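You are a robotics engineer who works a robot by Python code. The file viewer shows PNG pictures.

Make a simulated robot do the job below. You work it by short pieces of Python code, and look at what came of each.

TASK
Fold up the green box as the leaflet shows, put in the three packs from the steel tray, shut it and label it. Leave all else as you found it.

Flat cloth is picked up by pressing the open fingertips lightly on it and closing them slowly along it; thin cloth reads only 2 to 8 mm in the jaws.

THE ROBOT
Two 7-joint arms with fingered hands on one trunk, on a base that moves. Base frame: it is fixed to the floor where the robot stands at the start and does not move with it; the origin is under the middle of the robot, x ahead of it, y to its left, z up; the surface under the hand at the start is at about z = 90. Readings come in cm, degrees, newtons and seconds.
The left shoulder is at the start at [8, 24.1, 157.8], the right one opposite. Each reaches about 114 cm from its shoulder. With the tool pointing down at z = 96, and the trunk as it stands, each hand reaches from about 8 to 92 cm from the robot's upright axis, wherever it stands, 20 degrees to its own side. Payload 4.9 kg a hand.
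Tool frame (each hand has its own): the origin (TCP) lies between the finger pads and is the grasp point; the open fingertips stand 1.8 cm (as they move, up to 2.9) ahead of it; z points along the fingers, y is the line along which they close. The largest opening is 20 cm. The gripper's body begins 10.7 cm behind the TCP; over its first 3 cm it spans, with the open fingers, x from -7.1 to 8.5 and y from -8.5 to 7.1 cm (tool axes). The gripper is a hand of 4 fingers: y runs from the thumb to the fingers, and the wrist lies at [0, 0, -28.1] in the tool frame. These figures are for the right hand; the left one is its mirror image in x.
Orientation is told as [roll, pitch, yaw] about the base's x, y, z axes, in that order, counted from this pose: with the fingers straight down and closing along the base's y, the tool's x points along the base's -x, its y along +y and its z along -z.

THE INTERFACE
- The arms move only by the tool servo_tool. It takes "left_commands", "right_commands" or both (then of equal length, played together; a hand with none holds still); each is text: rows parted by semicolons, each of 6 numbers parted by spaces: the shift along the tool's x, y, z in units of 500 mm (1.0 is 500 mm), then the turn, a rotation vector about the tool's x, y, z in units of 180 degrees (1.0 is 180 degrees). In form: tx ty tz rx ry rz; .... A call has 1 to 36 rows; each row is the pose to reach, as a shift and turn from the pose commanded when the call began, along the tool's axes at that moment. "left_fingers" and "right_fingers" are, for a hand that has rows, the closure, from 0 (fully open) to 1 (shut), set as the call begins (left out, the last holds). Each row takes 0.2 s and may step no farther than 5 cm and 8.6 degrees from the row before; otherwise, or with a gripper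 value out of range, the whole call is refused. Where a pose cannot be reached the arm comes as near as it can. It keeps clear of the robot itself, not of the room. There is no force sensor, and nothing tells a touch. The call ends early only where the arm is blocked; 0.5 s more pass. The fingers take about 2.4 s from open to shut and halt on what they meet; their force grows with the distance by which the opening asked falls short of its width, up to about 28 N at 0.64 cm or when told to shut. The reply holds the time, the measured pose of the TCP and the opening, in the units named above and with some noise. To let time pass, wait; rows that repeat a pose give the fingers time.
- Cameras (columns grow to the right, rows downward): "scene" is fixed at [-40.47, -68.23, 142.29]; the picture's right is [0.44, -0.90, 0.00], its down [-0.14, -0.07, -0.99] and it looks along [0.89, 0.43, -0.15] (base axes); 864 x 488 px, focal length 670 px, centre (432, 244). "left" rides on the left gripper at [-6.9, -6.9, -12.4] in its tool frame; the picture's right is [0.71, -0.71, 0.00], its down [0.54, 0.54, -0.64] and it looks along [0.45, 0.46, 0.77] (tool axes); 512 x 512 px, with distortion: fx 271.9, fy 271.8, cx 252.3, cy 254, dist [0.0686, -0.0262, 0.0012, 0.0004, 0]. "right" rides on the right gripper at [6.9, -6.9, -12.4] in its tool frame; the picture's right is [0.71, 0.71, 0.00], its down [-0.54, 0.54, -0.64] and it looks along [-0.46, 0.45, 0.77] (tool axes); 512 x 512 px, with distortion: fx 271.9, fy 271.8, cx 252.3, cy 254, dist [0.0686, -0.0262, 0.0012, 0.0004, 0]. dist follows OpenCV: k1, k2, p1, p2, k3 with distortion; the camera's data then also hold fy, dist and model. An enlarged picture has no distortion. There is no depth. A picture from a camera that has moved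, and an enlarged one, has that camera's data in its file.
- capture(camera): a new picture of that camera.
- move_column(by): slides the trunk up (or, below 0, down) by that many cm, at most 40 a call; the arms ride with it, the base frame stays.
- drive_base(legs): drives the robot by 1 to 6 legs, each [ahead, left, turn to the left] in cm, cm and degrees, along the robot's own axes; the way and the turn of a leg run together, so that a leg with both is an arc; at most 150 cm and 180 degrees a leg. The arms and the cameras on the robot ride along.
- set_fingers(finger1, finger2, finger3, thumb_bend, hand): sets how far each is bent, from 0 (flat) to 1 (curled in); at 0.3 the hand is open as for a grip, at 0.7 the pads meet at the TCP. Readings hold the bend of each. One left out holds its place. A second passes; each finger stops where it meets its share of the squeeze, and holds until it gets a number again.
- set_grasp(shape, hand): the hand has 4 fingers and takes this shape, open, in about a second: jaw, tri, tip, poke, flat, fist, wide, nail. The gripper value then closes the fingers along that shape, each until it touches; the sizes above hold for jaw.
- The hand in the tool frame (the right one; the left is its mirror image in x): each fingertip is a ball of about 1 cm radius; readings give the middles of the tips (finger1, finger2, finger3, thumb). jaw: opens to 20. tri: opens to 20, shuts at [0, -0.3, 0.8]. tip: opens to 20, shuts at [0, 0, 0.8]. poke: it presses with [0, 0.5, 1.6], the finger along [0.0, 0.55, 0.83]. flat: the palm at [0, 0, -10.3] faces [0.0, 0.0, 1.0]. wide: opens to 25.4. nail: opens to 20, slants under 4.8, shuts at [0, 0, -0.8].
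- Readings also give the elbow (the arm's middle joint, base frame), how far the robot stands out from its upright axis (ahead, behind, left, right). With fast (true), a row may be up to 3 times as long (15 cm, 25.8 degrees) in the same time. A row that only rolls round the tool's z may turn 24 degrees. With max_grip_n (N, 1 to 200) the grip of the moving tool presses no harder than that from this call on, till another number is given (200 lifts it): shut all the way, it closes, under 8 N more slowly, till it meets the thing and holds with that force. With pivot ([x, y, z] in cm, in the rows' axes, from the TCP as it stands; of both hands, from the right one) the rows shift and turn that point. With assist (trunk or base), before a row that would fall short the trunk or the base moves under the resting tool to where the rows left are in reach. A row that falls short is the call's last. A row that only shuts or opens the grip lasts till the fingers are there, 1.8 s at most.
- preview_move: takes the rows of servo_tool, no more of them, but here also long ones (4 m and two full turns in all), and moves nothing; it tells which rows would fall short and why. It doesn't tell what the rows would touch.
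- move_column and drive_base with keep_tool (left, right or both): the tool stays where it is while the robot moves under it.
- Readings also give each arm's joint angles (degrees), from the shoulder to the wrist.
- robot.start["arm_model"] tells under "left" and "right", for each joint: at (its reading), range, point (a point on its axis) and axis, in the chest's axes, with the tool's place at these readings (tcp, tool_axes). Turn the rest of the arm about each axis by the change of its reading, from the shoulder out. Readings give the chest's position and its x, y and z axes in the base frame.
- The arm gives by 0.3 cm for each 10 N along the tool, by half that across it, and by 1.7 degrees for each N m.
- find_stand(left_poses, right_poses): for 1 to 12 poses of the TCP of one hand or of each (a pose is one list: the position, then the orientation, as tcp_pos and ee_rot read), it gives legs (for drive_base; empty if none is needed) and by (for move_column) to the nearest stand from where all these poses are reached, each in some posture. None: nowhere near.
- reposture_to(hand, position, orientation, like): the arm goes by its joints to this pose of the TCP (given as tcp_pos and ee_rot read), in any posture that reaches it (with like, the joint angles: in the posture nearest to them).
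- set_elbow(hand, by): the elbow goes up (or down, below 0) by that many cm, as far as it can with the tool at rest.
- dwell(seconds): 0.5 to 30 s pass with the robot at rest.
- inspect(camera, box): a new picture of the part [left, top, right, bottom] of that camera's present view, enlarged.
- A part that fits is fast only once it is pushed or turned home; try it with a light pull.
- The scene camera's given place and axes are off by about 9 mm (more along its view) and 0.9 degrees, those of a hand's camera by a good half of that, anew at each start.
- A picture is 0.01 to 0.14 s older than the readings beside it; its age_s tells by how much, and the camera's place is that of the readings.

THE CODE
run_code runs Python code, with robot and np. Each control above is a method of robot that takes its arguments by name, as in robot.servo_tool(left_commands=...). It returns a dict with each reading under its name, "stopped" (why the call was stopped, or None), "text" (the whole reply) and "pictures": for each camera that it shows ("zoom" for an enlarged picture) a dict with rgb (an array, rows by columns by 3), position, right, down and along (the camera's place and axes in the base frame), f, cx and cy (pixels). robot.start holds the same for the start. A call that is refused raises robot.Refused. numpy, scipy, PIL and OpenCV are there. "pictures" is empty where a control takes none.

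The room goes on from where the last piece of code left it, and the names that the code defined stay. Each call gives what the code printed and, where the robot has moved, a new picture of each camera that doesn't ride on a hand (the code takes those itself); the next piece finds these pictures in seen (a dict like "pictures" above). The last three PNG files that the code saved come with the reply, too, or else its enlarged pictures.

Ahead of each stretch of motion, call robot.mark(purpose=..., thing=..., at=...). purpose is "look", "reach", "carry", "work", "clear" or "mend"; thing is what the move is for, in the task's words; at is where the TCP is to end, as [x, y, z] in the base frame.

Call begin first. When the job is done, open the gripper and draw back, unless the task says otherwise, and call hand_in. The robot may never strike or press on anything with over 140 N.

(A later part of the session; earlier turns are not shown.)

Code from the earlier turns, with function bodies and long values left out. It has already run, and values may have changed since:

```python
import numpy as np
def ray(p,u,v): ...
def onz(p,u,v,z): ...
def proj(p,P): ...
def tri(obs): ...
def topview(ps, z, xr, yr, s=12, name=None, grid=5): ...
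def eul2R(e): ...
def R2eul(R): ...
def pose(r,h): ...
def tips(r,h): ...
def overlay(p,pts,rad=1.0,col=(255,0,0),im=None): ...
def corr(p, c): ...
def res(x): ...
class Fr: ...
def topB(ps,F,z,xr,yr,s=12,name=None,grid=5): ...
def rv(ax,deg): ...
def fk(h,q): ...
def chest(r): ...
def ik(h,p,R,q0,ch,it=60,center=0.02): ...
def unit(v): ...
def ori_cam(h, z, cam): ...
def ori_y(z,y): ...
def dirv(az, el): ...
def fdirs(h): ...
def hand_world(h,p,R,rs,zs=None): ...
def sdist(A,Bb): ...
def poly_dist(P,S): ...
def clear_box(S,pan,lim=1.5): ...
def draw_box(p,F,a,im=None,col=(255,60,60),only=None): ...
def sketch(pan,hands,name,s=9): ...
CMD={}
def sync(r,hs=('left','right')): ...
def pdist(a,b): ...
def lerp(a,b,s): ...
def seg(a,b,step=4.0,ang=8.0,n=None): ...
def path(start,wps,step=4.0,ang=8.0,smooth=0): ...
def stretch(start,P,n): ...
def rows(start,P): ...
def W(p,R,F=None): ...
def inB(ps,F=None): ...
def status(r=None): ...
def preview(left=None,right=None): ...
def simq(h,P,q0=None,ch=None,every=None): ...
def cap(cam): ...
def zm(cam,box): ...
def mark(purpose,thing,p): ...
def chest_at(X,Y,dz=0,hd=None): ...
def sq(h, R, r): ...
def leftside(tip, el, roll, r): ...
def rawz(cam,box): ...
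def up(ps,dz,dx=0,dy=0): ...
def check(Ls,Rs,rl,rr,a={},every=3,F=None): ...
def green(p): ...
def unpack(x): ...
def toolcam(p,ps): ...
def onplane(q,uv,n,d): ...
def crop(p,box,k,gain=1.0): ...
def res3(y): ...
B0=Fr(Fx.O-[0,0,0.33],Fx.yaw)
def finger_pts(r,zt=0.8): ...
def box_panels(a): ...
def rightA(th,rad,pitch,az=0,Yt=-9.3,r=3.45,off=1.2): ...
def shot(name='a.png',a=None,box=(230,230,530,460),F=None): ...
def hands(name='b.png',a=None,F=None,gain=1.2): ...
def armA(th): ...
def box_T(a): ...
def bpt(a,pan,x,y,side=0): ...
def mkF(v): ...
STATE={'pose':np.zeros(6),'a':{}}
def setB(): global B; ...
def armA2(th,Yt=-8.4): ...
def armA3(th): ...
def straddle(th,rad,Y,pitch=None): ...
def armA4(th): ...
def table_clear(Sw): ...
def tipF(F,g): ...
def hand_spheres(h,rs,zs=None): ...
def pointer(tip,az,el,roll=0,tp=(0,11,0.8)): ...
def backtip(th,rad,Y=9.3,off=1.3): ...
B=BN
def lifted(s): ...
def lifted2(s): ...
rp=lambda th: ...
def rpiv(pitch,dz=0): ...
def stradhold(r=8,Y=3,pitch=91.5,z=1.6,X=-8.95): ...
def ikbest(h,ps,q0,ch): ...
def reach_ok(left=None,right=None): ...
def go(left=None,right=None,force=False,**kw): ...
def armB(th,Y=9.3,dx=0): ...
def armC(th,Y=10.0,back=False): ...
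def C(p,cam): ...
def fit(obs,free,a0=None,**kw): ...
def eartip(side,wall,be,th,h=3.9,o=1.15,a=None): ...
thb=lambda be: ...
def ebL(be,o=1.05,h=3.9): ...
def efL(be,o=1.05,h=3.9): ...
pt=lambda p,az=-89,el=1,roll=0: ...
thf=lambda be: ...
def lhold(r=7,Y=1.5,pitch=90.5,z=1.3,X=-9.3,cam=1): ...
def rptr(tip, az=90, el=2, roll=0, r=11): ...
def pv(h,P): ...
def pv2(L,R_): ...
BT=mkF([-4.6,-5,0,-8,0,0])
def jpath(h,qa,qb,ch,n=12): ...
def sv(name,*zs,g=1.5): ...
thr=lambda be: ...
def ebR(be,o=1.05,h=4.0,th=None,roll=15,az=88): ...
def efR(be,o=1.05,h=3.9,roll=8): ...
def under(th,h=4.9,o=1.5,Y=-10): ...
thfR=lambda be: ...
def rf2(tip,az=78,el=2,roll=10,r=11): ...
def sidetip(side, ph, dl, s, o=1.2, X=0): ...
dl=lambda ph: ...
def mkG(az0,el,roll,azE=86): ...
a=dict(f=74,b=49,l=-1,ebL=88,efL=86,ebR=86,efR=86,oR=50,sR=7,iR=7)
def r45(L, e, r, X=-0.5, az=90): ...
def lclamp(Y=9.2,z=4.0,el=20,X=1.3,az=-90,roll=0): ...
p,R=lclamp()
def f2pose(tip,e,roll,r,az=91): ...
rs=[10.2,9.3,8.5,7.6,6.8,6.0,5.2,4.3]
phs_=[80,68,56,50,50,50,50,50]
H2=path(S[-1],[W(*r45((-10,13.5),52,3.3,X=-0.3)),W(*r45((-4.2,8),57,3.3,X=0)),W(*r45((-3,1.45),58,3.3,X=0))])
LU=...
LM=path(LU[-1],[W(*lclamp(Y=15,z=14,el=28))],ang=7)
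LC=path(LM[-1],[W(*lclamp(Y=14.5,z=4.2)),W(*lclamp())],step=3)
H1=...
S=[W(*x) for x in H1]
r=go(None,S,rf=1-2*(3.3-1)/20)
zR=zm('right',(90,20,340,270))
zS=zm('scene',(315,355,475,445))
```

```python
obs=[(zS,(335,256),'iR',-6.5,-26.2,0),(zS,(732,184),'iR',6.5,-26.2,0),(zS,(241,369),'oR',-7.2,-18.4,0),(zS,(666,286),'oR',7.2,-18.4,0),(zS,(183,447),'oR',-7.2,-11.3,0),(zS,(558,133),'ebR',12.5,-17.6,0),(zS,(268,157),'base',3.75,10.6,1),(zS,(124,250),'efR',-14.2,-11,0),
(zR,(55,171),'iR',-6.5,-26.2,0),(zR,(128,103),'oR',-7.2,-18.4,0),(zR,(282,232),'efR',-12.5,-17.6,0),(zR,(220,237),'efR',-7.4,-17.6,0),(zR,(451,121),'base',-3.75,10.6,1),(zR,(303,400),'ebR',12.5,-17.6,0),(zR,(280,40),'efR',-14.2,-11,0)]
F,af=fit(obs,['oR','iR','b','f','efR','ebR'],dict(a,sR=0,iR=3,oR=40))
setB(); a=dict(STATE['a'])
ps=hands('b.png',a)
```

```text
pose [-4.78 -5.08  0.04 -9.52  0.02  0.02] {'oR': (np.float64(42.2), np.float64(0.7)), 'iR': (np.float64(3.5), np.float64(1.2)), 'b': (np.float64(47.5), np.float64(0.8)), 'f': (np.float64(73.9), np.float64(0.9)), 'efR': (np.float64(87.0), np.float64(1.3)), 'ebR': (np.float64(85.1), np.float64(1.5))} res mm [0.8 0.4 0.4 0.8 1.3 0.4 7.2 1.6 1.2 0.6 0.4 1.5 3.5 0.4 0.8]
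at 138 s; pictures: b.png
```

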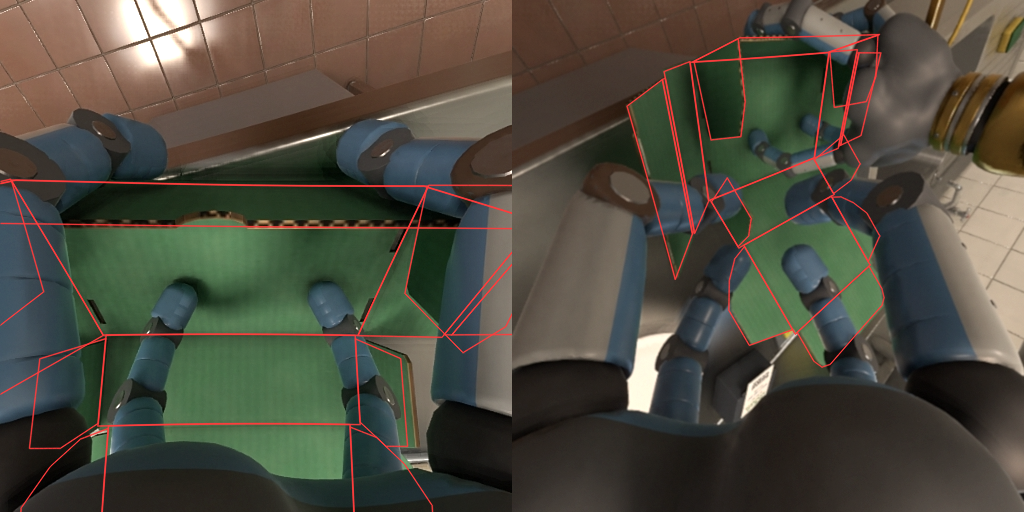

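```python
STATE['pose']=np.array([-4.68,-5.02,0,-8.5,0,0.]); setB()
LU=[W(*lhold(z=z_,X=x_,Y=y_,pitch=pp,cam=-1),BT) for z_,x_,y_,pp in((2.8,-9.8,1.5,91),(5.5,-10.7,1.5,90.5),(8.3,-11.1,1.7,90),(11.0,-10.8,3,90))]
LM=path(LU[-1],[W(*lclamp(Y=16,z=13,el=27,X=1.4))],ang=6.5)
H2=path(CMD['right'],[W(*r45((-10,13.5),52,3.3,X=-0.3)),W(*r45((-4.2,8),57,3.3,X=0)),W(*r45((-3,1.5),58,3.3,X=0))],step=3.3)
H2=stretch(CMD['right'],H2,len(LM))
def lrs(t):  # left finger radii t seconds after set_fingers
    b3=min(1,0.46+0.1*t); return [7,min(12,7+2.5*t),11-25*(b3-0.3) if b3<0.72 else (1 if b3<0.88 else 'curl'),min(11.3,7+2.5*t)]
check(LU,[CMD['right']],7,3.3,a,every=1)
check(LM,H2,lambda i:lrs(1+0.2*i),3.3,a,every=1)
LC=path(LM[-1],[W(*lclamp(Y=15,z=4.6,el=22,X=1.4)),W(*lclamp(X=1.4))],step=2.5)
check(LC,[H2[-1]],lambda i:lrs(4.3+0.2*i),3.3,a,every=1)
aa=dict(a); aa.update(f=90,b=90); check([W(*lclamp(X=1.4))],[H2[-1]],[7,7.1,'curl',9.9],3.3,aa)
print(pv2(LU+LM+LC,[CMD['right']]*4+H2))
```

```text
0 hh 12.0 tabL 1.5 tabR 15.5 L {'base': 1.2, 'front': -0.0} R {}
1 hh 11.7 tabL 4.3 tabR 15.5 L {'front': 0.3} R {}
2 hh 11.1 tabL 7.1 tabR 15.5 L {'front': 0.8} R {}
3 hh 11.5 tabL 9.8 tabR 15.5 L {} R {}
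0 hh 10.7 tabL 9.6 tabR 14.9 L {} R {}
1 hh 10.3 tabL 9.4 tabR 14.2 L {} R {}
2 hh 9.8 tabL 9.3 tabR 13.5 L {} R {}
3 hh 8.6 tabL 9.4 tabR 12.9 L {} R {}
4 hh 7.2 tabL 9.4 tabR 12.0 L {} R {}
5 hh 6.4 tabL 9.5 tabR 10.5 L {} R {}
6 hh 5.9 tabL 9.7 tabR 9.0 L {} R {}
7 hh 5.9 tabL 10.0 tabR 7.5 L {} R {}
8 hh 7.1 tabL 10.4 tabR 5.8 L {} R {'efR': 1.4, 'ebR': 1.3}
9 hh 9.3 tabL 10.1 tabR 4.0 L {} R {'efR': 0.8, 'ebR': 1.0}
10 hh 11.4 tabL 9.7 tabR 2.2 L {} R {'efR': 0.5, 'ebR': 0.8}
11 hh 13.4 tabL 9.3 tabR 0.4 L {} R {'base': 0.0, 'efR': 0.2, 'ebR': 0.6}
0 hh 12.2 tabL 9.7 tabR 0.4 L {'dL': 1.5} R {'base': 0.0, 'efR': 0.2, 'ebR': 0.6}
1 hh 11.2 tabL 7.5 tabR 0.4 L {'dL': 0.2} R {'base': 0.0, 'efR': 0.2, 'ebR': 0.6}
2 hh 10.4 tabL 5.2 tabR 0.4 L {'dL': 0.1} R {'base': 0.0, 'efR': 0.2, 'ebR': 0.6}
3 hh 9.9 tabL 2.9 tabR 0.4 L {} R {'base': 0.0, 'efR': 0.2, 'ebR': 0.6}
4 hh 8.2 tabL 2.3 tabR 0.4 L {'front': 1.2, 'back': 1.4, 'efL': 1.2, 'ebL': 1.4, 'dL': 0.8} R {'base': 0.0, 'efR': 0.2, 'ebR': 0.6}
5 hh 6.4 tabL 1.9 tabR 0.4 L {'front': 0.2, 'back': 0.4, 'lid': 0.8, 'efL': 0.2, 'ebL': 0.4, 'dL': 0.2} R {'base': 0.0, 'efR': 0.2, 'ebR': 0.6}
6 hh 4.7 tabL 1.5 tabR 0.4 L {'front': -0.2, 'back': -0.1, 'lid': 0.2, 'efL': -0.2, 'ebL': -0.1, 'dL': -0.4, 'iL': 1.2} R {'base': 0.0, 'efR': 0.2, 'ebR': 0.6}
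0 hh 4.7 tabL 1.5 tabR 0.4 L {'front': -0.0, 'back': -0.0, 'efL': -0.0, 'ebL': 0.4, 'iL': 1.2} R {'base': 0.0, 'front': 0.6, 'back': 0.6, 'lid': 0.6, 'efR': 0.3, 'ebR': 0.4, 'dR': 1.3}
every row is in reach
at 138 s; pictures: scene
```

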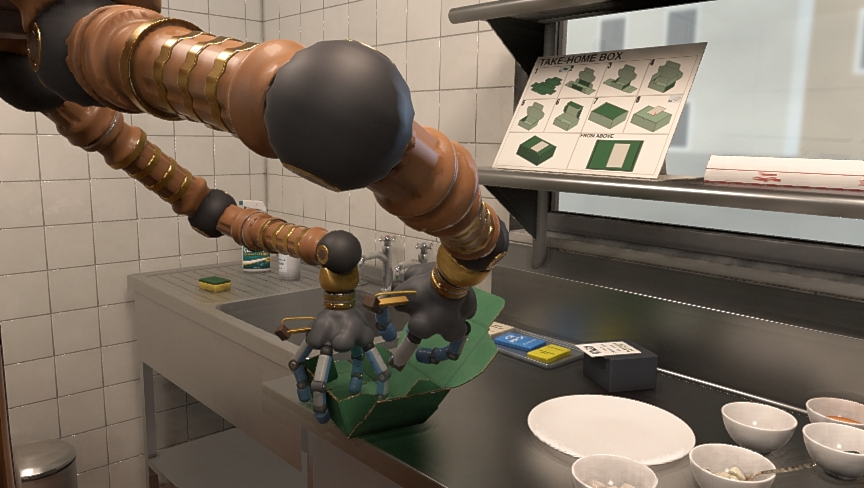

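```python
LM=path(LU[-1],[W(*lclamp(Y=17,z=12,el=26,X=1.4))],ang=6.5)
HR=W(*r45((-2.0,1.4),62,3.2,X=0))
H2=path(CMD['right'],[W(*r45((-9.5,13.5),54,3.3,X=-0.3)),W(*r45((-3.4,8),60,3.3,X=0)),HR],step=3.3)
H2=stretch(CMD['right'],H2,len(LM))
mark('clear','green box: left hand out of the box',LU[-1][0])
r=go(LU,None,max_grip_n=26)
mark('reach','green box: front and back walls (left hand), floor (right hand)',LM[-1][0])
r=robot.set_fingers(finger2=0.255,finger3=1.0,thumb_bend=0.265,hand='left'); print(r['left_bend'],r['clock'])
r=go(LM,H2)
print(np.round(B.b(tips(r,'right')),1)); print(np.round(B.b(tips(r,'left')),1),r['left_fingertips'])
ps=hands('b.png',a); z=shot('c.png',a,(250,250,560,488))
```

```text
left B [-5.93  2.96 11.84] err [-0.13 -0.02  0.04] [ 0.21  0.07 -0.1 ] w 12.04 q [26.1, 57.8, -96.0, 112.8, 57.9, -97.2, 32.7] bend [0.46, 0.46, 0.46, 0.46]
right B [ -0.61 -19.38  18.88] err [-0.05  0.01 -0.04] [0.21 0.1  0.09] w 4.54 q [84.5, 82.6, -116.2, 118.0, 114.4, -43.8, -23.4] bend [0.61, 0.61, 0.61, 0.61]
t 139.9 stopped None
[0.46, 0.33, 0.64, 0.36] 141.1
left B [ 1.41 17.74 12.45] err [0.01 0.02 0.1 ] [ 0.1  -0.31 -0.07] w 12.6 q [63.4, 35.0, -81.3, 89.8, 97.6, -82.9, 8.4] bend [0.46, 0.25, 1.0, 0.31]
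right B [ 0.29 -0.23  3.46] err [0.29 0.15 0.29] [-0.14  0.14  0.01] w 4.48 q [46.4, 80.2, -128.2, 110.3, 70.2, -31.5, 34.4] bend [0.61, 0.61, 0.61, 0.61]
t 144.8 stopped None
[[-2.   2.2  3.8]
 [ 2.6  2.2  3.8]
 [ 2.5 -1.9  1.7]
 [-1.8 -1.8  1.8]]
[[  1.4  14.   18.3]
 [ 13.2  17.4  12.2]
 [  1.4  21.9  17.3]
 [-10.8  17.5  12.3]] [[-6.96, 0.0, 0.79], [0.08, 11.77, 0.44], [-2.58, 0.0, -5.84], [-0.05, -12.22, 0.31]]
at 145 s; pictures: scene, b.png, c.png
```

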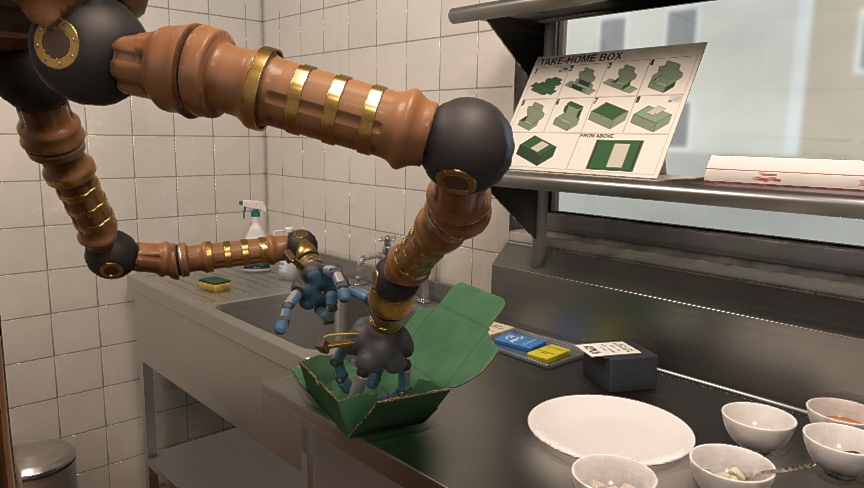

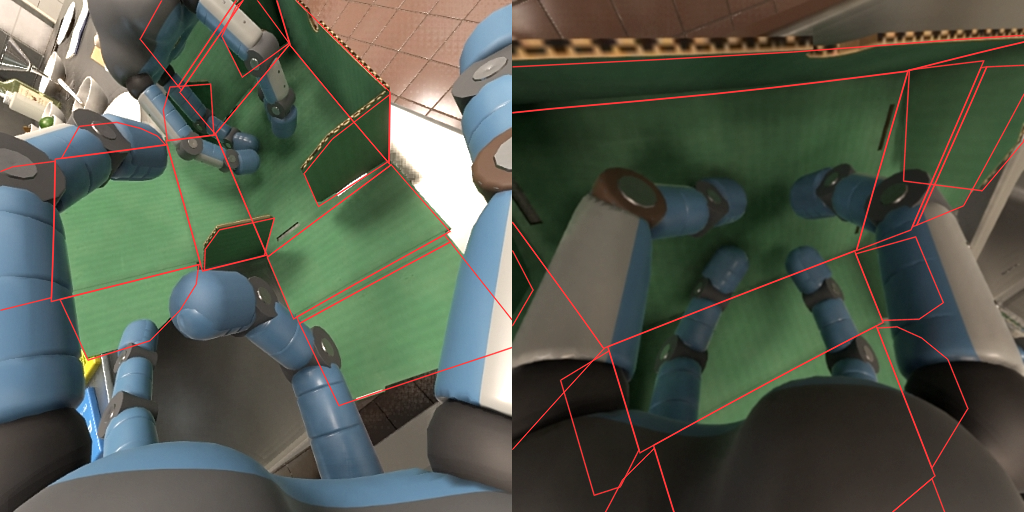

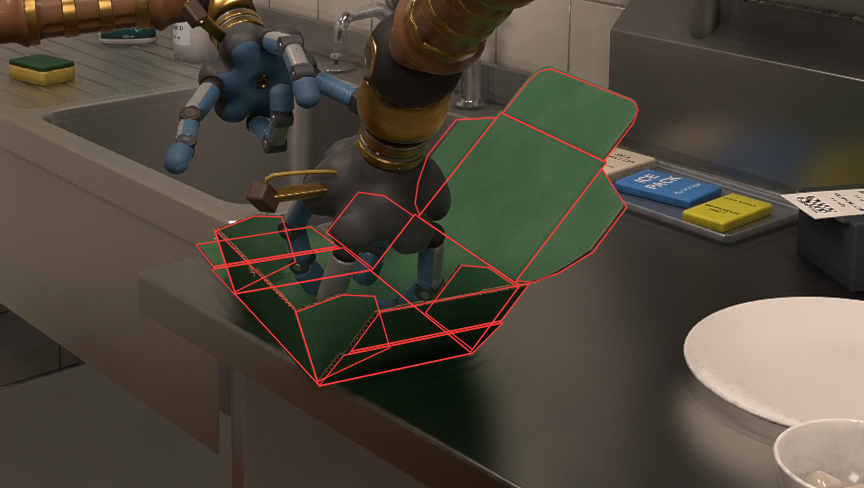

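```python
print(np.round(B0.b(np.array(r['right_elbow']))))
CL=lclamp(Y=9.4,z=4.0,el=20,X=1.6,roll=0)
for ro in(-3,0,3):
    c=lclamp(Y=9.4,z=4.0,el=20,X=1.6,roll=ro); print(ro,np.round(c[0]+c[1]@np.array([0,11.8,.4]),1),end=' '); check([W(*c)],[CMD['right']],[7,11.8,'curl',12.2],3.2,a)
LC=path(CMD['left'],[W(*lclamp(Y=16.2,z=6.2,el=22,X=1.6)),W(*lclamp(Y=13.5,z=4.0,el=20.5,X=1.6)),W(*CL)],step=2.6)
check(LC,[CMD['right']],[7,11.8,'curl',12.2],3.2,a,every=1)
print(pv2(LC,[CMD['right']]))
```

```text
[-19. -51.  51.]
-3 [13.4 10.   3.6] 0 hh 3.5 tabL 1.5 tabR 0.3 L {'front': 0.1, 'back': 0.4, 'lid': 0.7, 'efL': 0.1, 'ebL': 0.4, 'dL': 0.2, 'iL': 1.2} R {'base': -0.1}
0 [13.4  9.8  4.1] 0 hh 3.7 tabL 1.5 tabR 0.3 L {'front': 0.3, 'back': 0.0, 'lid': 0.3, 'efL': 0.3, 'ebL': 0.0, 'dL': -0.3, 'iL': 1.2} R {'base': -0.1}
3 [13.4  9.6  4.7] 0 hh 3.9 tabL 1.5 tabR 0.3 L {'front': 0.5, 'back': -0.3, 'lid': -0.2, 'efL': 0.5, 'ebL': -0.2, 'dL': -0.8, 'iL': 1.2} R {'base': -0.1}
0 hh 11.7 tabL 8.9 tabR 0.3 L {'dL': 1.3} R {'base': -0.1}
1 hh 10.7 tabL 6.8 tabR 0.3 L {'dL': 0.7} R {'base': -0.1}
2 hh 10.0 tabL 4.6 tabR 0.3 L {'dL': 1.1} R {'base': -0.1}
3 hh 8.6 tabL 3.2 tabR 0.3 L {'dL': 1.0} R {'base': -0.1}
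4 hh 7.3 tabL 1.8 tabR 0.3 L {'dL': 1.3, 'iL': 1.3} R {'base': -0.1}
5 hh 5.4 tabL 1.6 tabR 0.3 L {'front': 0.9, 'back': 0.7, 'lid': 1.1, 'efL': 0.9, 'ebL': 0.7, 'dL': 0.5, 'iL': 1.3} R {'base': -0.1}
6 hh 3.7 tabL 1.5 tabR 0.3 L {'front': 0.3, 'back': 0.0, 'lid': 0.3, 'efL': 0.3, 'ebL': 0.0, 'dL': -0.3, 'iL': 1.2} R {'base': -0.1}
every row is in reach
at 145 s; pictures: scene
```

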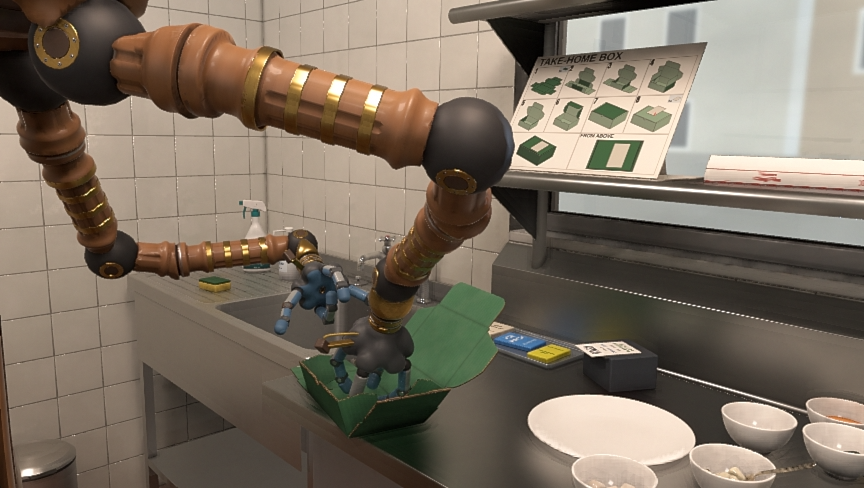

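```python
CL=lclamp(Y=9.2,z=4.05,el=20,X=1.55,roll=-2)
LC=path(CMD['left'],[W(*lclamp(Y=16.2,z=6.2,el=22,X=1.5,roll=-1)),W(*lclamp(Y=13.5,z=4.1,el=20.5,X=1.55,roll=-2)),W(*CL)],step=2.6)
mark('reach','green box: front and back walls',LC[-1][0])
r=go(LC,None)
print(np.round(B.b(tips(r,'left')),1))
ps=hands('b.png',a); z=shot('c.png',a,(250,250,560,488))
```

```text
left B [ 1.51 10.02  4.57] err [-0.04  0.07  0.24] [ 0.52 -0.15 -0.19] w 12.68 q [56.4, 28.6, -81.5, 78.8, 98.6, -77.1, 0.2] bend [0.46, 0.25, 1.0, 0.31]
right B [0.37 0.04 3.54] err [0.37 0.41 0.37] [-0.07  0.07 -0.13] w 4.63 q [46.4, 80.2, -128.1, 110.3, 70.0, -31.5, 34.5] bend [0.61, 0.61, 0.6, 0.61]
t 146.7 stopped None
[[  1.7   6.8  10.8]
 [ 13.3   9.7   4. ]
 [  1.6  14.6   9. ]
 [-10.7   9.6   4.8]]
at 147 s; pictures: scene, b.png, c.png
```

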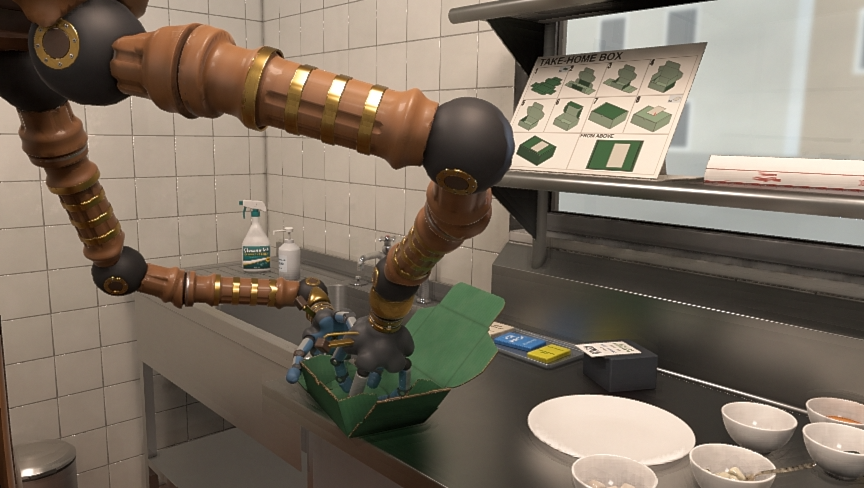

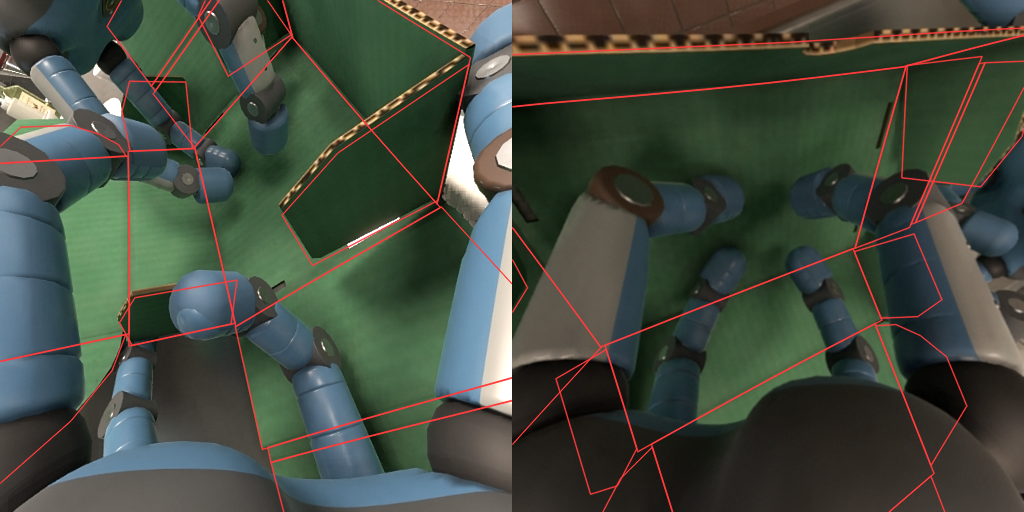

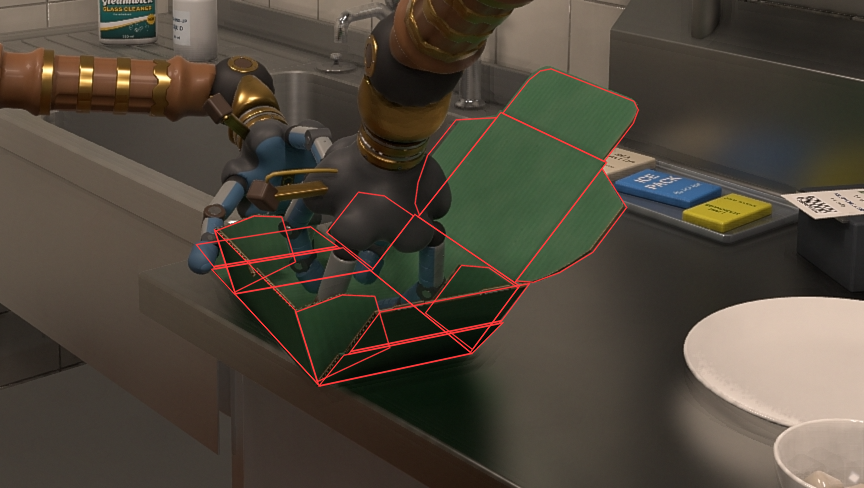

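```python
mark('work','green box: hold the front and back walls upright',CMD['left'][0])
r=robot.set_fingers(finger2=0.47,thumb_bend=0.35,hand='left'); print(r['left_bend'],r['clock'],r['left_fingertips'])
print(np.round(B.b(tips(r,'left')),1))
a.update(f=88,b=80)
ps=hands('b.png',a); z=shot('c.png',a,(250,230,560,468))
```

```text
[0.46, 0.42, 1.0, 0.36] 148.2 [[-6.96, 0.0, 0.79], [-0.12, 7.79, 1.39], [-2.58, 0.0, -5.84], [0.02, -9.93, 0.91]]
[[ 1.7  6.8 10.7]
 [ 9.3  8.6  3.9]
 [ 1.6 14.5  8.9]
 [-8.4  9.   4.5]]
at 148 s; pictures: scene, b.png, c.png
```

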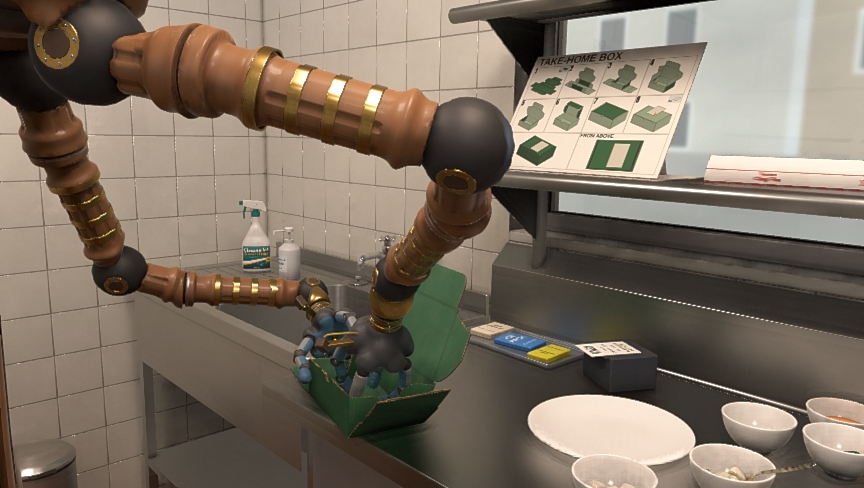

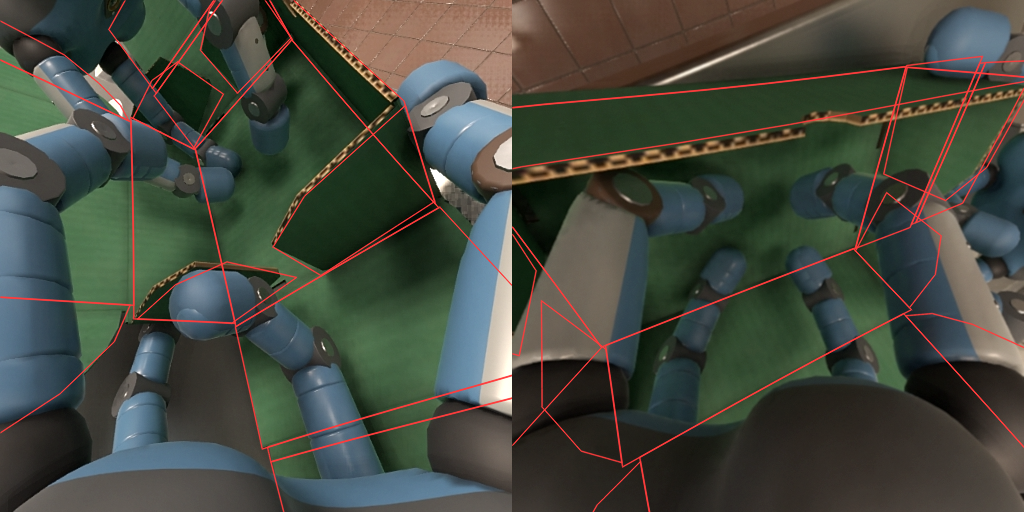

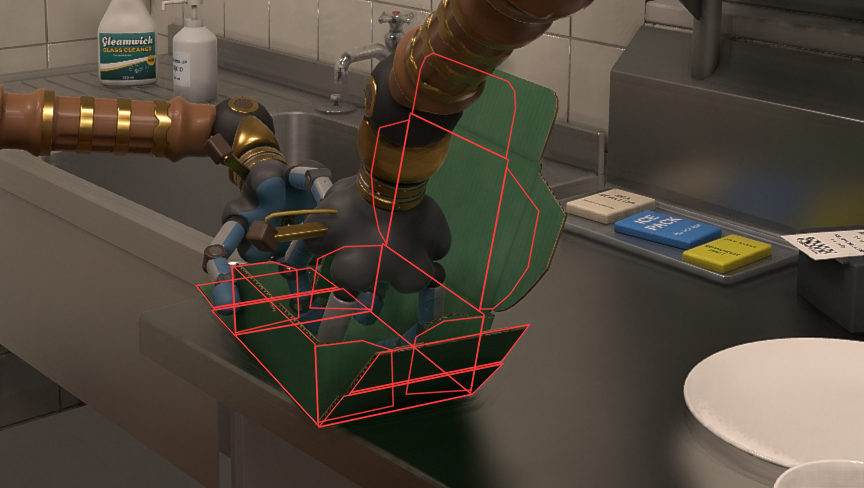

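```python
r=robot.dwell(seconds=0.6); print(r['left_bend'],r['clock'],r['left_fingertips'])
print(np.round(B.b(tips(r,'left')),1), pdist(CMD['left'],pose(r,'left')))
a.update(f=89,b=88)
ps=hands('b.png',a); z=shot('c.png',a,(250,230,560,468))
```

```text
[0.46, 0.42, 1.0, 0.36] 148.8 [[-6.96, 0.0, 0.79], [-0.12, 7.79, 1.39], [-2.58, 0.0, -5.84], [0.02, -9.93, 0.91]]
[[ 1.8  6.8 10.7]
 [ 9.3  8.6  3.9]
 [ 1.6 14.5  8.9]
 [-8.4  9.   4.5]] (np.float64(0.1702144698843045), np.float64(0.36571775331426576))
at 149 s; pictures: scene, b.png, c.png
```

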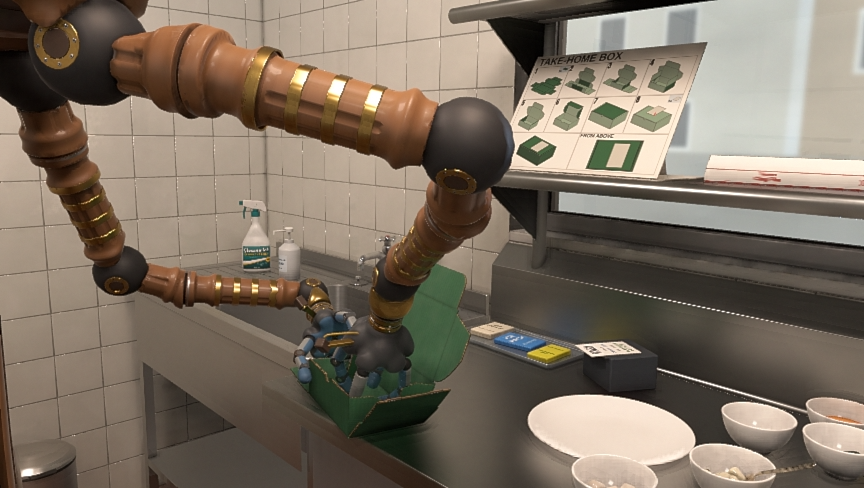

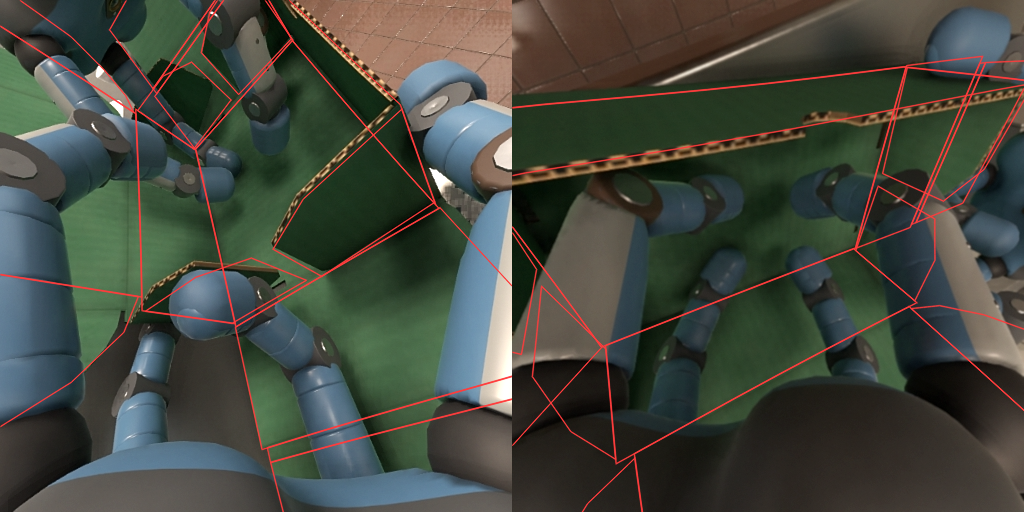

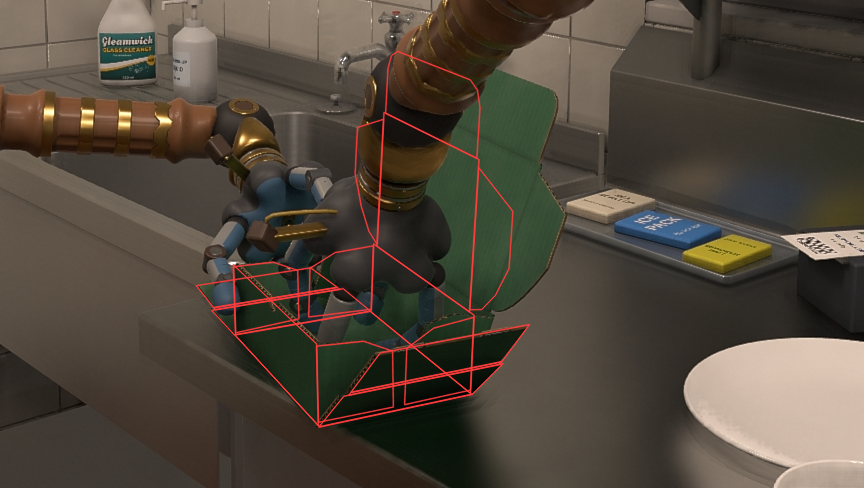

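```python
c1=W(*lclamp(Y=9.2,z=4.05,el=20,X=0.95,roll=-2)); c2=W(*lclamp(Y=9.2,z=4.05,el=20,X=0.4,roll=-2))
mark('work','green box: hold the front and back walls upright',c2[0])
r=go([c1,c2],None); print(r['left_fingertips']); print(np.round(B.b(tips(r,'left')),1))
r=robot.set_fingers(thumb_bend=0.405,hand='left'); print(r['left_bend'],r['clock'],r['left_fingertips'])
print(np.round(B.b(tips(r,'left')),1))
ps=hands('b.png',a); z=shot('c.png',a,(250,230,560,468))
```

```text
left B [0.36 9.96 4.6 ] err [-0.04  0.01  0.27] [ 0.02 -0.13  0.02] w 11.32 q [59.3, 27.1, -82.7, 80.5, 97.6, -77.9, 0.5] bend [0.46, 0.42, 1.0, 0.36]
right B [ 0.32 -0.11  3.54] err [0.32 0.26 0.37] [-0.14  0.14 -0.19] w 4.57 q [46.4, 80.2, -128.1, 110.4, 70.1, -31.6, 34.5] bend [0.61, 0.61, 0.61, 0.61]
t 149.7 stopped None
[[-6.96, 0.0, 0.79], [-0.13, 7.76, 1.45], [-2.58, 0.0, -5.84], [-0.03, -10.76, 0.63]]
[[  0.6   6.8  10.9]
 [  8.1   8.6   4. ]
 [  0.4  14.6   9. ]
 [-10.4   9.2   4.7]]
[0.46, 0.41, 1.0, 0.45] 150.7 [[-6.96, 0.0, 0.79], [-0.16, 8.1, 1.38], [-2.58, 0.0, -5.84], [0.06, -7.93, 0.77]]
[[ 0.4  6.8 10.8]
 [ 8.3  8.6  3.9]
 [ 0.3 14.5  8.9]
 [-7.7  9.2  4.4]]
at 151 s; pictures: scene, b.png, c.png
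```

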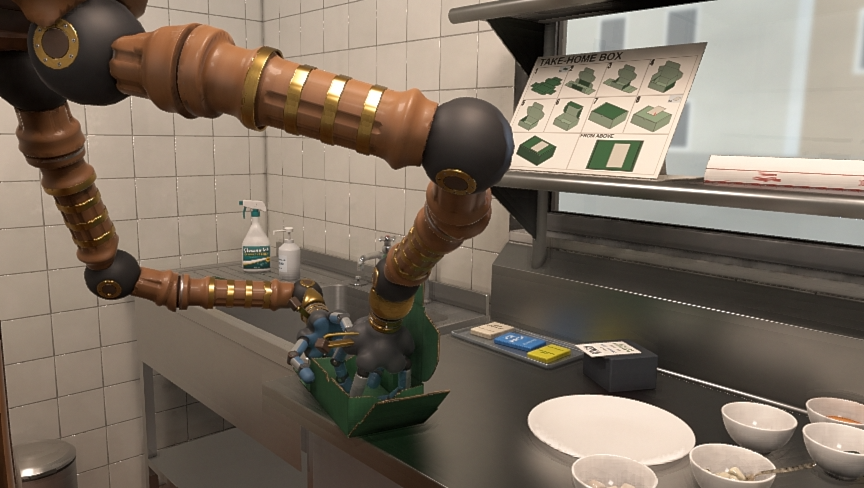

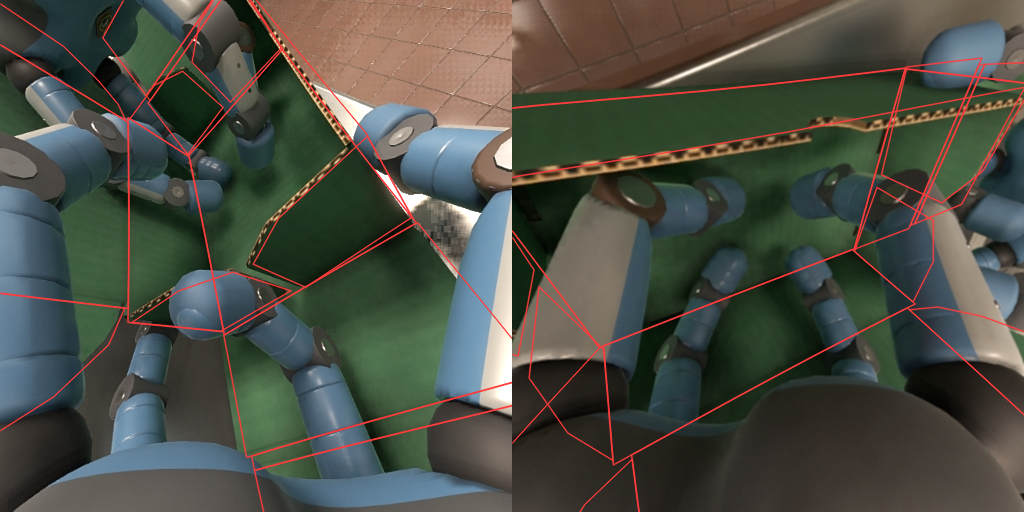

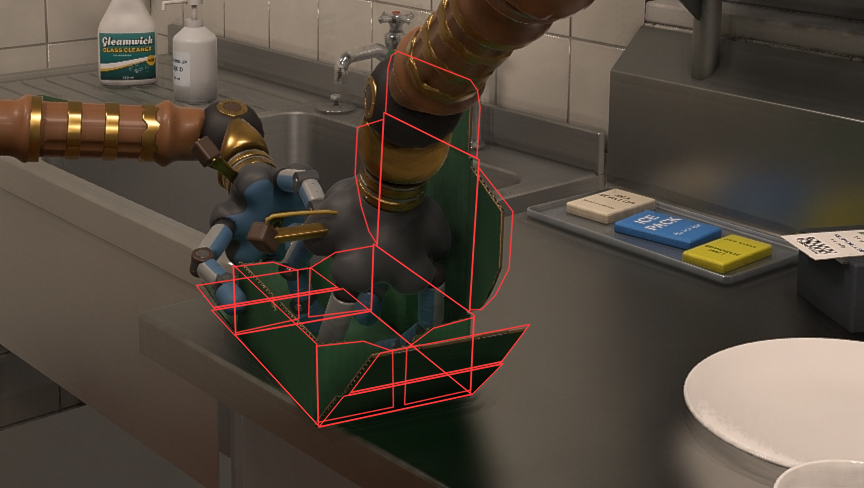

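```python
zL=zm('left',(100,0,440,340)); zS=zm('scene',(315,350,475,445)); zS2=zm('scene',(280,265,480,400))
sv('a.png',zL,g=2.0); sv('b.png',zS,g=2.0); sv('c.png',zS2,g=1.8)
```

```text
at 151 s; pictures: a.png, b.png, c.png
```

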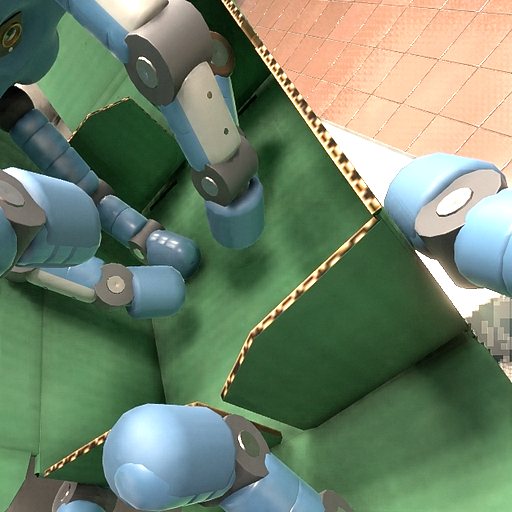

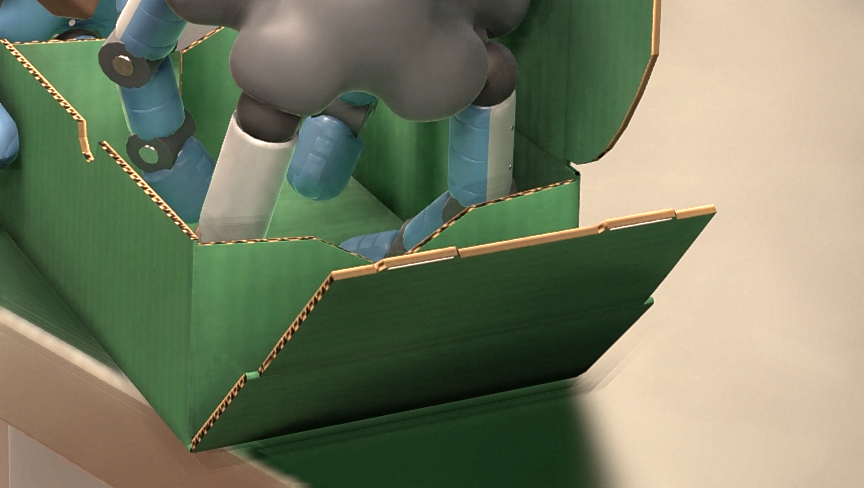

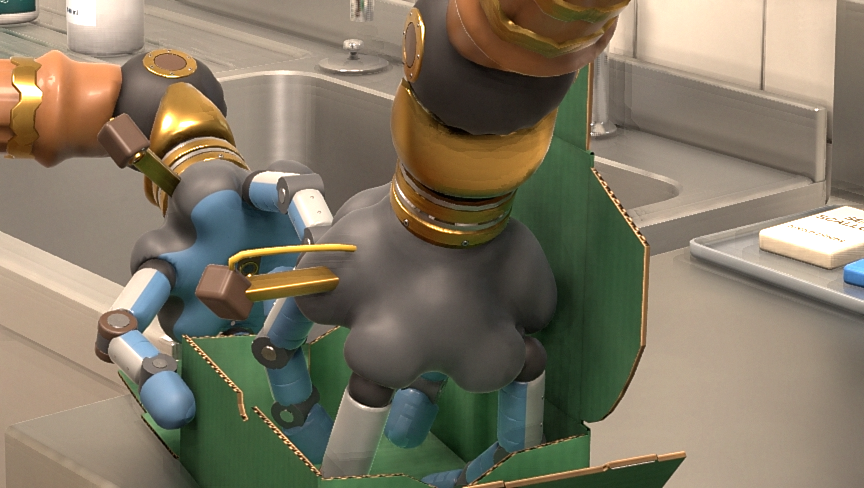

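```python
obs=[(zS,(333,274),'iR',-6.5,-26.2,0),(zS,(714,208),'iR',6.5,-26.2,0),(zS,(246,377),'oR',-7.2,-18.4,0),(zS,(652,301),'oR',7.2,-18.4,0),(zS,(192,447),'oR',-7.2,-11.3,0),(zS,(197,242),'efR',-14.2,-11,0),(zS,(576,178),'ebR',14.2,-11,0),(zS,(656,55),'dR',20.3,-16.4,0),
(zS2,(646,246),'dR',25.2,-16.4,0),(zS2,(644,346),'dR',20.3,-16.4,0),(zS2,(591,153),'lid',28.1,-10.05,0),(zS2,(184,338),'efL',-14.2,11,0),
(zL,(378,215),'efL',-14.2,11,0),(zL,(224,398),'efL',-12.5,17.6,0),(zL,(44,476),'ebL',14.2,11,0),(zL,(130,99),'ebR',12.5,-17.6,0),(zL,(304,429),'efL',-7.4,17.6,0)]
F,af=fit(obs,['oR','iR','b','f','l','dR','efL','ebR'],dict(a,f=91,b=91,l=0,dR=0))
setB(); a=dict(STATE['a'])
ps=hands('b.png',a); z=shot('c.png',a,(280,265,480,445))
```

```text
pose [ -4.72  -5.11   0.09 -10.06  -0.01  -0.18] {'oR': (np.float64(40.9), np.float64(0.7)), 'iR': (np.float64(3.5), np.float64(1.4)), 'b': (np.float64(89.3), np.float64(0.6)), 'f': (np.float64(91.6), np.float64(0.8)), 'l': (np.float64(-0.6), np.float64(1.0)), 'dR': (np.float64(0.6), np.float64(0.9)), 'efL': (np.float64(87.9), np.float64(1.2)), 'ebR': (np.float64(88.0), np.float64(2.9))} res mm [0.5 1.  0.3 0.2 0.9 0.9 0.1 0.5 0.6 0.5 0.5 0.7 1.8 0.8 0.4 0.  1.1]
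at 151 s; pictures: b.png, c.png
```

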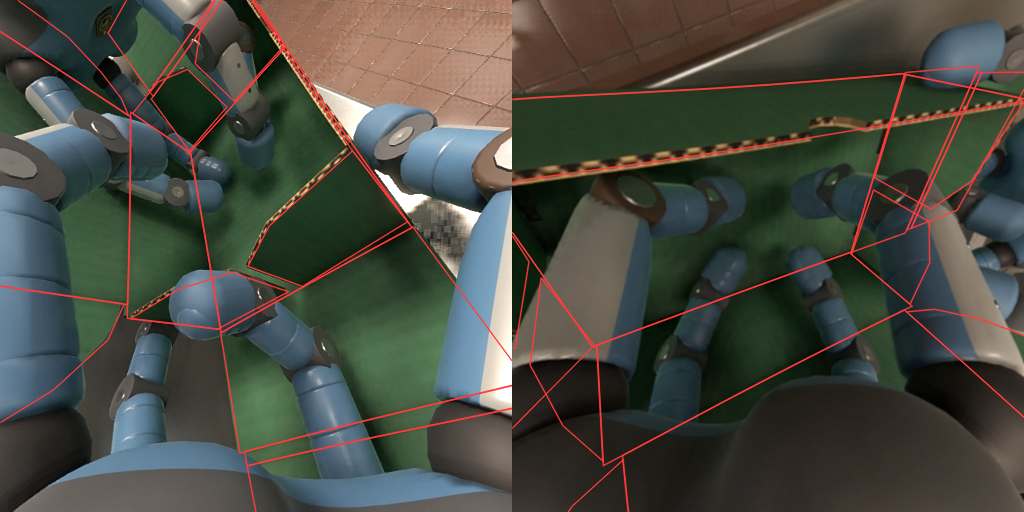

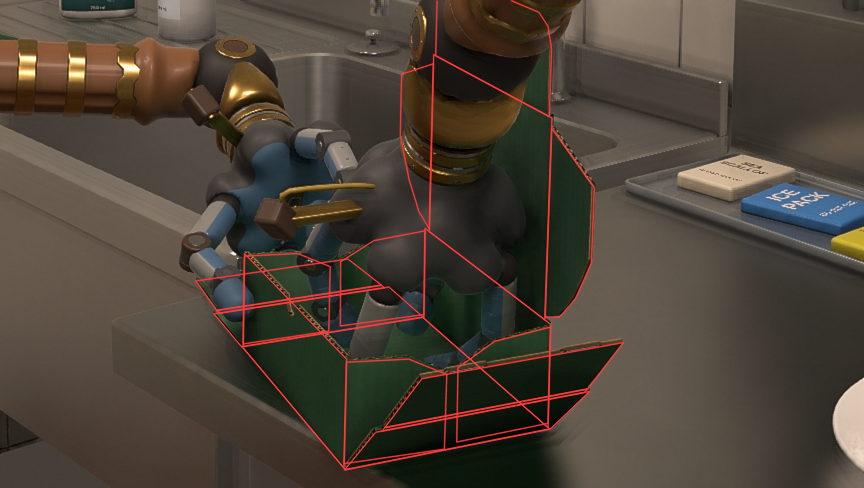

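```python
def r45U(U,e,r,X=-0.45):
    d=r*2**.5; return r45((U[0]-d*np.sin(np.radians(e)),U[1]-d*np.cos(np.radians(e))),e,r,X)
RR=4.7
O1=[r45((-2.6,4.2),61,3.2,X=-0.1),r45((-4.0,8.0),60,3.2,X=-0.3),r45((-6.6,11.2),57,3.2,X=-0.6)]
O2=path(O1[-1],[r45((-12,13),52,RR,X=-0.9),r45((-20,13.6),43,RR,X=-0.9),r45((-26.3,9.5),32,RR,X=-0.7),r45((-27.9,5.2),27,RR,X=-0.5),r45((-26.8,2.9),25,RR,X=-0.45)],step=4.4)
P1=[(46,2,13.9,25),(55,3,13.7,25),(64,4,13.5,25),(73,5,13.3,25),(82,6.5,13.15,25),(89,8,13.0,26)]
P2=[(90,16,12.9,33),(90,25,12.8,41),(90,33,12.7,49),(90,41,12.6,57),(90,48,12.5,65),(90,55,12.45,73),(90,61,12.4,81)]
mk=lambda P:[r45U(sidetip(-1,ph,d_,s,o=1.1)[1:],e,RR) for ph,d_,s,e in P]
K1,K2=mk(P1),mk(P2)
LCr=[7,8.1,'curl',7.9]
seq=[(x,3.2,41,2) for x in O1]+[(x,RR,41,2) for x in O2]+[(x,RR,p[0],p[1]) for x,p in zip(K1+K2,P1+P2)]
p0=CMD['right']
for x,r_,ph,d_ in seq:
    aa=dict(a); aa.update(oR=ph,sR=d_,iR=d_,ebR=90,efR=90); xx=W(*x)
    Lt=x[0]+x[1]@np.array([-r_,0,.8]); A=hand_world('right',*x,r_)
    print(np.round(pdist(p0,xx),1),'L',np.round(Lt,1),'hh %.1f tab %.1f'%(sdist(hand_world('left',*CMD['left'],LCr),hand_world('right',*xx,r_)),table_clear(hand_world('right',*xx,r_))),clear_box(A,box_panels(aa),1.0)); p0=xx
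print(pv('right',[W(*s[0]) for s in seq]))
```

```text
[2.9 1.8] L [ 2.2 -2.6  4.2] hh 4.1 tab 3.1 {'front': 0.4, 'back': 0.8, 'lid': 0.8}
[4.1 1. ] L [ 2. -4.  8.] hh 4.9 tab 6.8 {}
[4.3 3. ] L [ 1.7 -6.6 11.2] hh 8.0 tab 10.1 {}
[2.7 2.5] L [ 2.6 -9.7 11.8] hh 10.2 tab 10.7 {'dR': 0.9}
[2.7 2.5] L [  2.4 -12.   13. ] hh 13.0 tab 11.8 {}
[4.2 4.5] L [  2.4 -16.   13.3] hh 17.2 tab 12.1 {}
[4.2 4.5] L [  2.4 -20.   13.6] hh 21.5 tab 12.4 {}
[3.9 5.5] L [  2.5 -23.2  11.5] hh 24.5 tab 10.4 {'iR': -0.0}
[3.9 5.5] L [  2.6 -26.3   9.5] hh 27.8 tab 8.3 {}
[2.3 2.5] L [  2.7 -27.1   7.3] hh 28.6 tab 6.2 {}
[2.3 2.5] L [  2.8 -27.9   5.2] hh 29.6 tab 4.0 {}
[2.5 2. ] L [  2.9 -26.8   2.9] hh 28.7 tab 1.7 {'iR': 1.0}
[2.7 0. ] L [  2.9 -24.3   3.8] hh 26.2 tab 2.6 {'iR': -0.2}
[2.4 0. ] L [  2.9 -22.4   5.3] hh 24.3 tab 4.1 {'iR': -0.2}
[2.3 0. ] L [  2.9 -20.3   6.4] hh 22.3 tab 5.2 {'iR': -0.2}
[2.3 0. ] L [  2.9 -18.1   7. ] hh 20.2 tab 5.8 {'iR': -0.2}
[2.4 0. ] L [  2.9 -15.8   7.4] hh 17.9 tab 6.2 {'dR': 0.7, 'iR': -0.2}
[1.8 1. ] L [  2.9 -14.    7.4] hh 16.1 tab 6.3 {'dR': 0.7, 'iR': -0.1}
[1.4 7. ] L [  2.9 -13.1   7.4] hh 14.4 tab 6.3 {'efR': 0.8, 'ebR': 0.8, 'dR': 0.7, 'oR': 0.5, 'sR': 0.5, 'iR': -0.1}
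[1.2 8. ] L [  2.9 -12.4   7.1] hh 12.9 tab 6.0 {'lid': 0.8, 'efR': 0.1, 'ebR': 0.1, 'dR': 0.7, 'oR': -0.1, 'sR': -0.1, 'iR': -0.1}
[1. 8.] L [  2.9 -12.1   6.7] hh 11.9 tab 5.6 {'lid': 0.7, 'efR': -0.2, 'ebR': -0.2, 'oR': -0.5, 'sR': -0.1, 'iR': -0.1}
[0.9 8. ] L [  2.9 -12.    6.2] hh 11.3 tab 5.1 {'lid': 0.7, 'efR': -0.3, 'ebR': -0.3, 'oR': -0.5, 'sR': 0.2, 'iR': -0.1}
[0.7 8. ] L [  2.9 -12.2   5.9] hh 11.2 tab 4.7 {'lid': 0.7, 'efR': -0.1, 'ebR': -0.1, 'oR': -0.3, 'sR': 0.6, 'iR': -0.1}
[0.7 8. ] L [  2.9 -12.6   5.6] hh 10.9 tab 4.4 {'lid': 0.6, 'efR': 0.2, 'ebR': 0.2, 'oR': -0.0, 'sR': 0.9, 'iR': -0.1}
[0.5 8. ] L [  2.9 -13.    5.5] hh 10.4 tab 4.4 {'lid': 0.6, 'efR': 0.7, 'ebR': 0.7, 'dR': 0.9, 'oR': 0.4, 'iR': -0.2}
every row is in reach
at 151 s; pictures: scene
```

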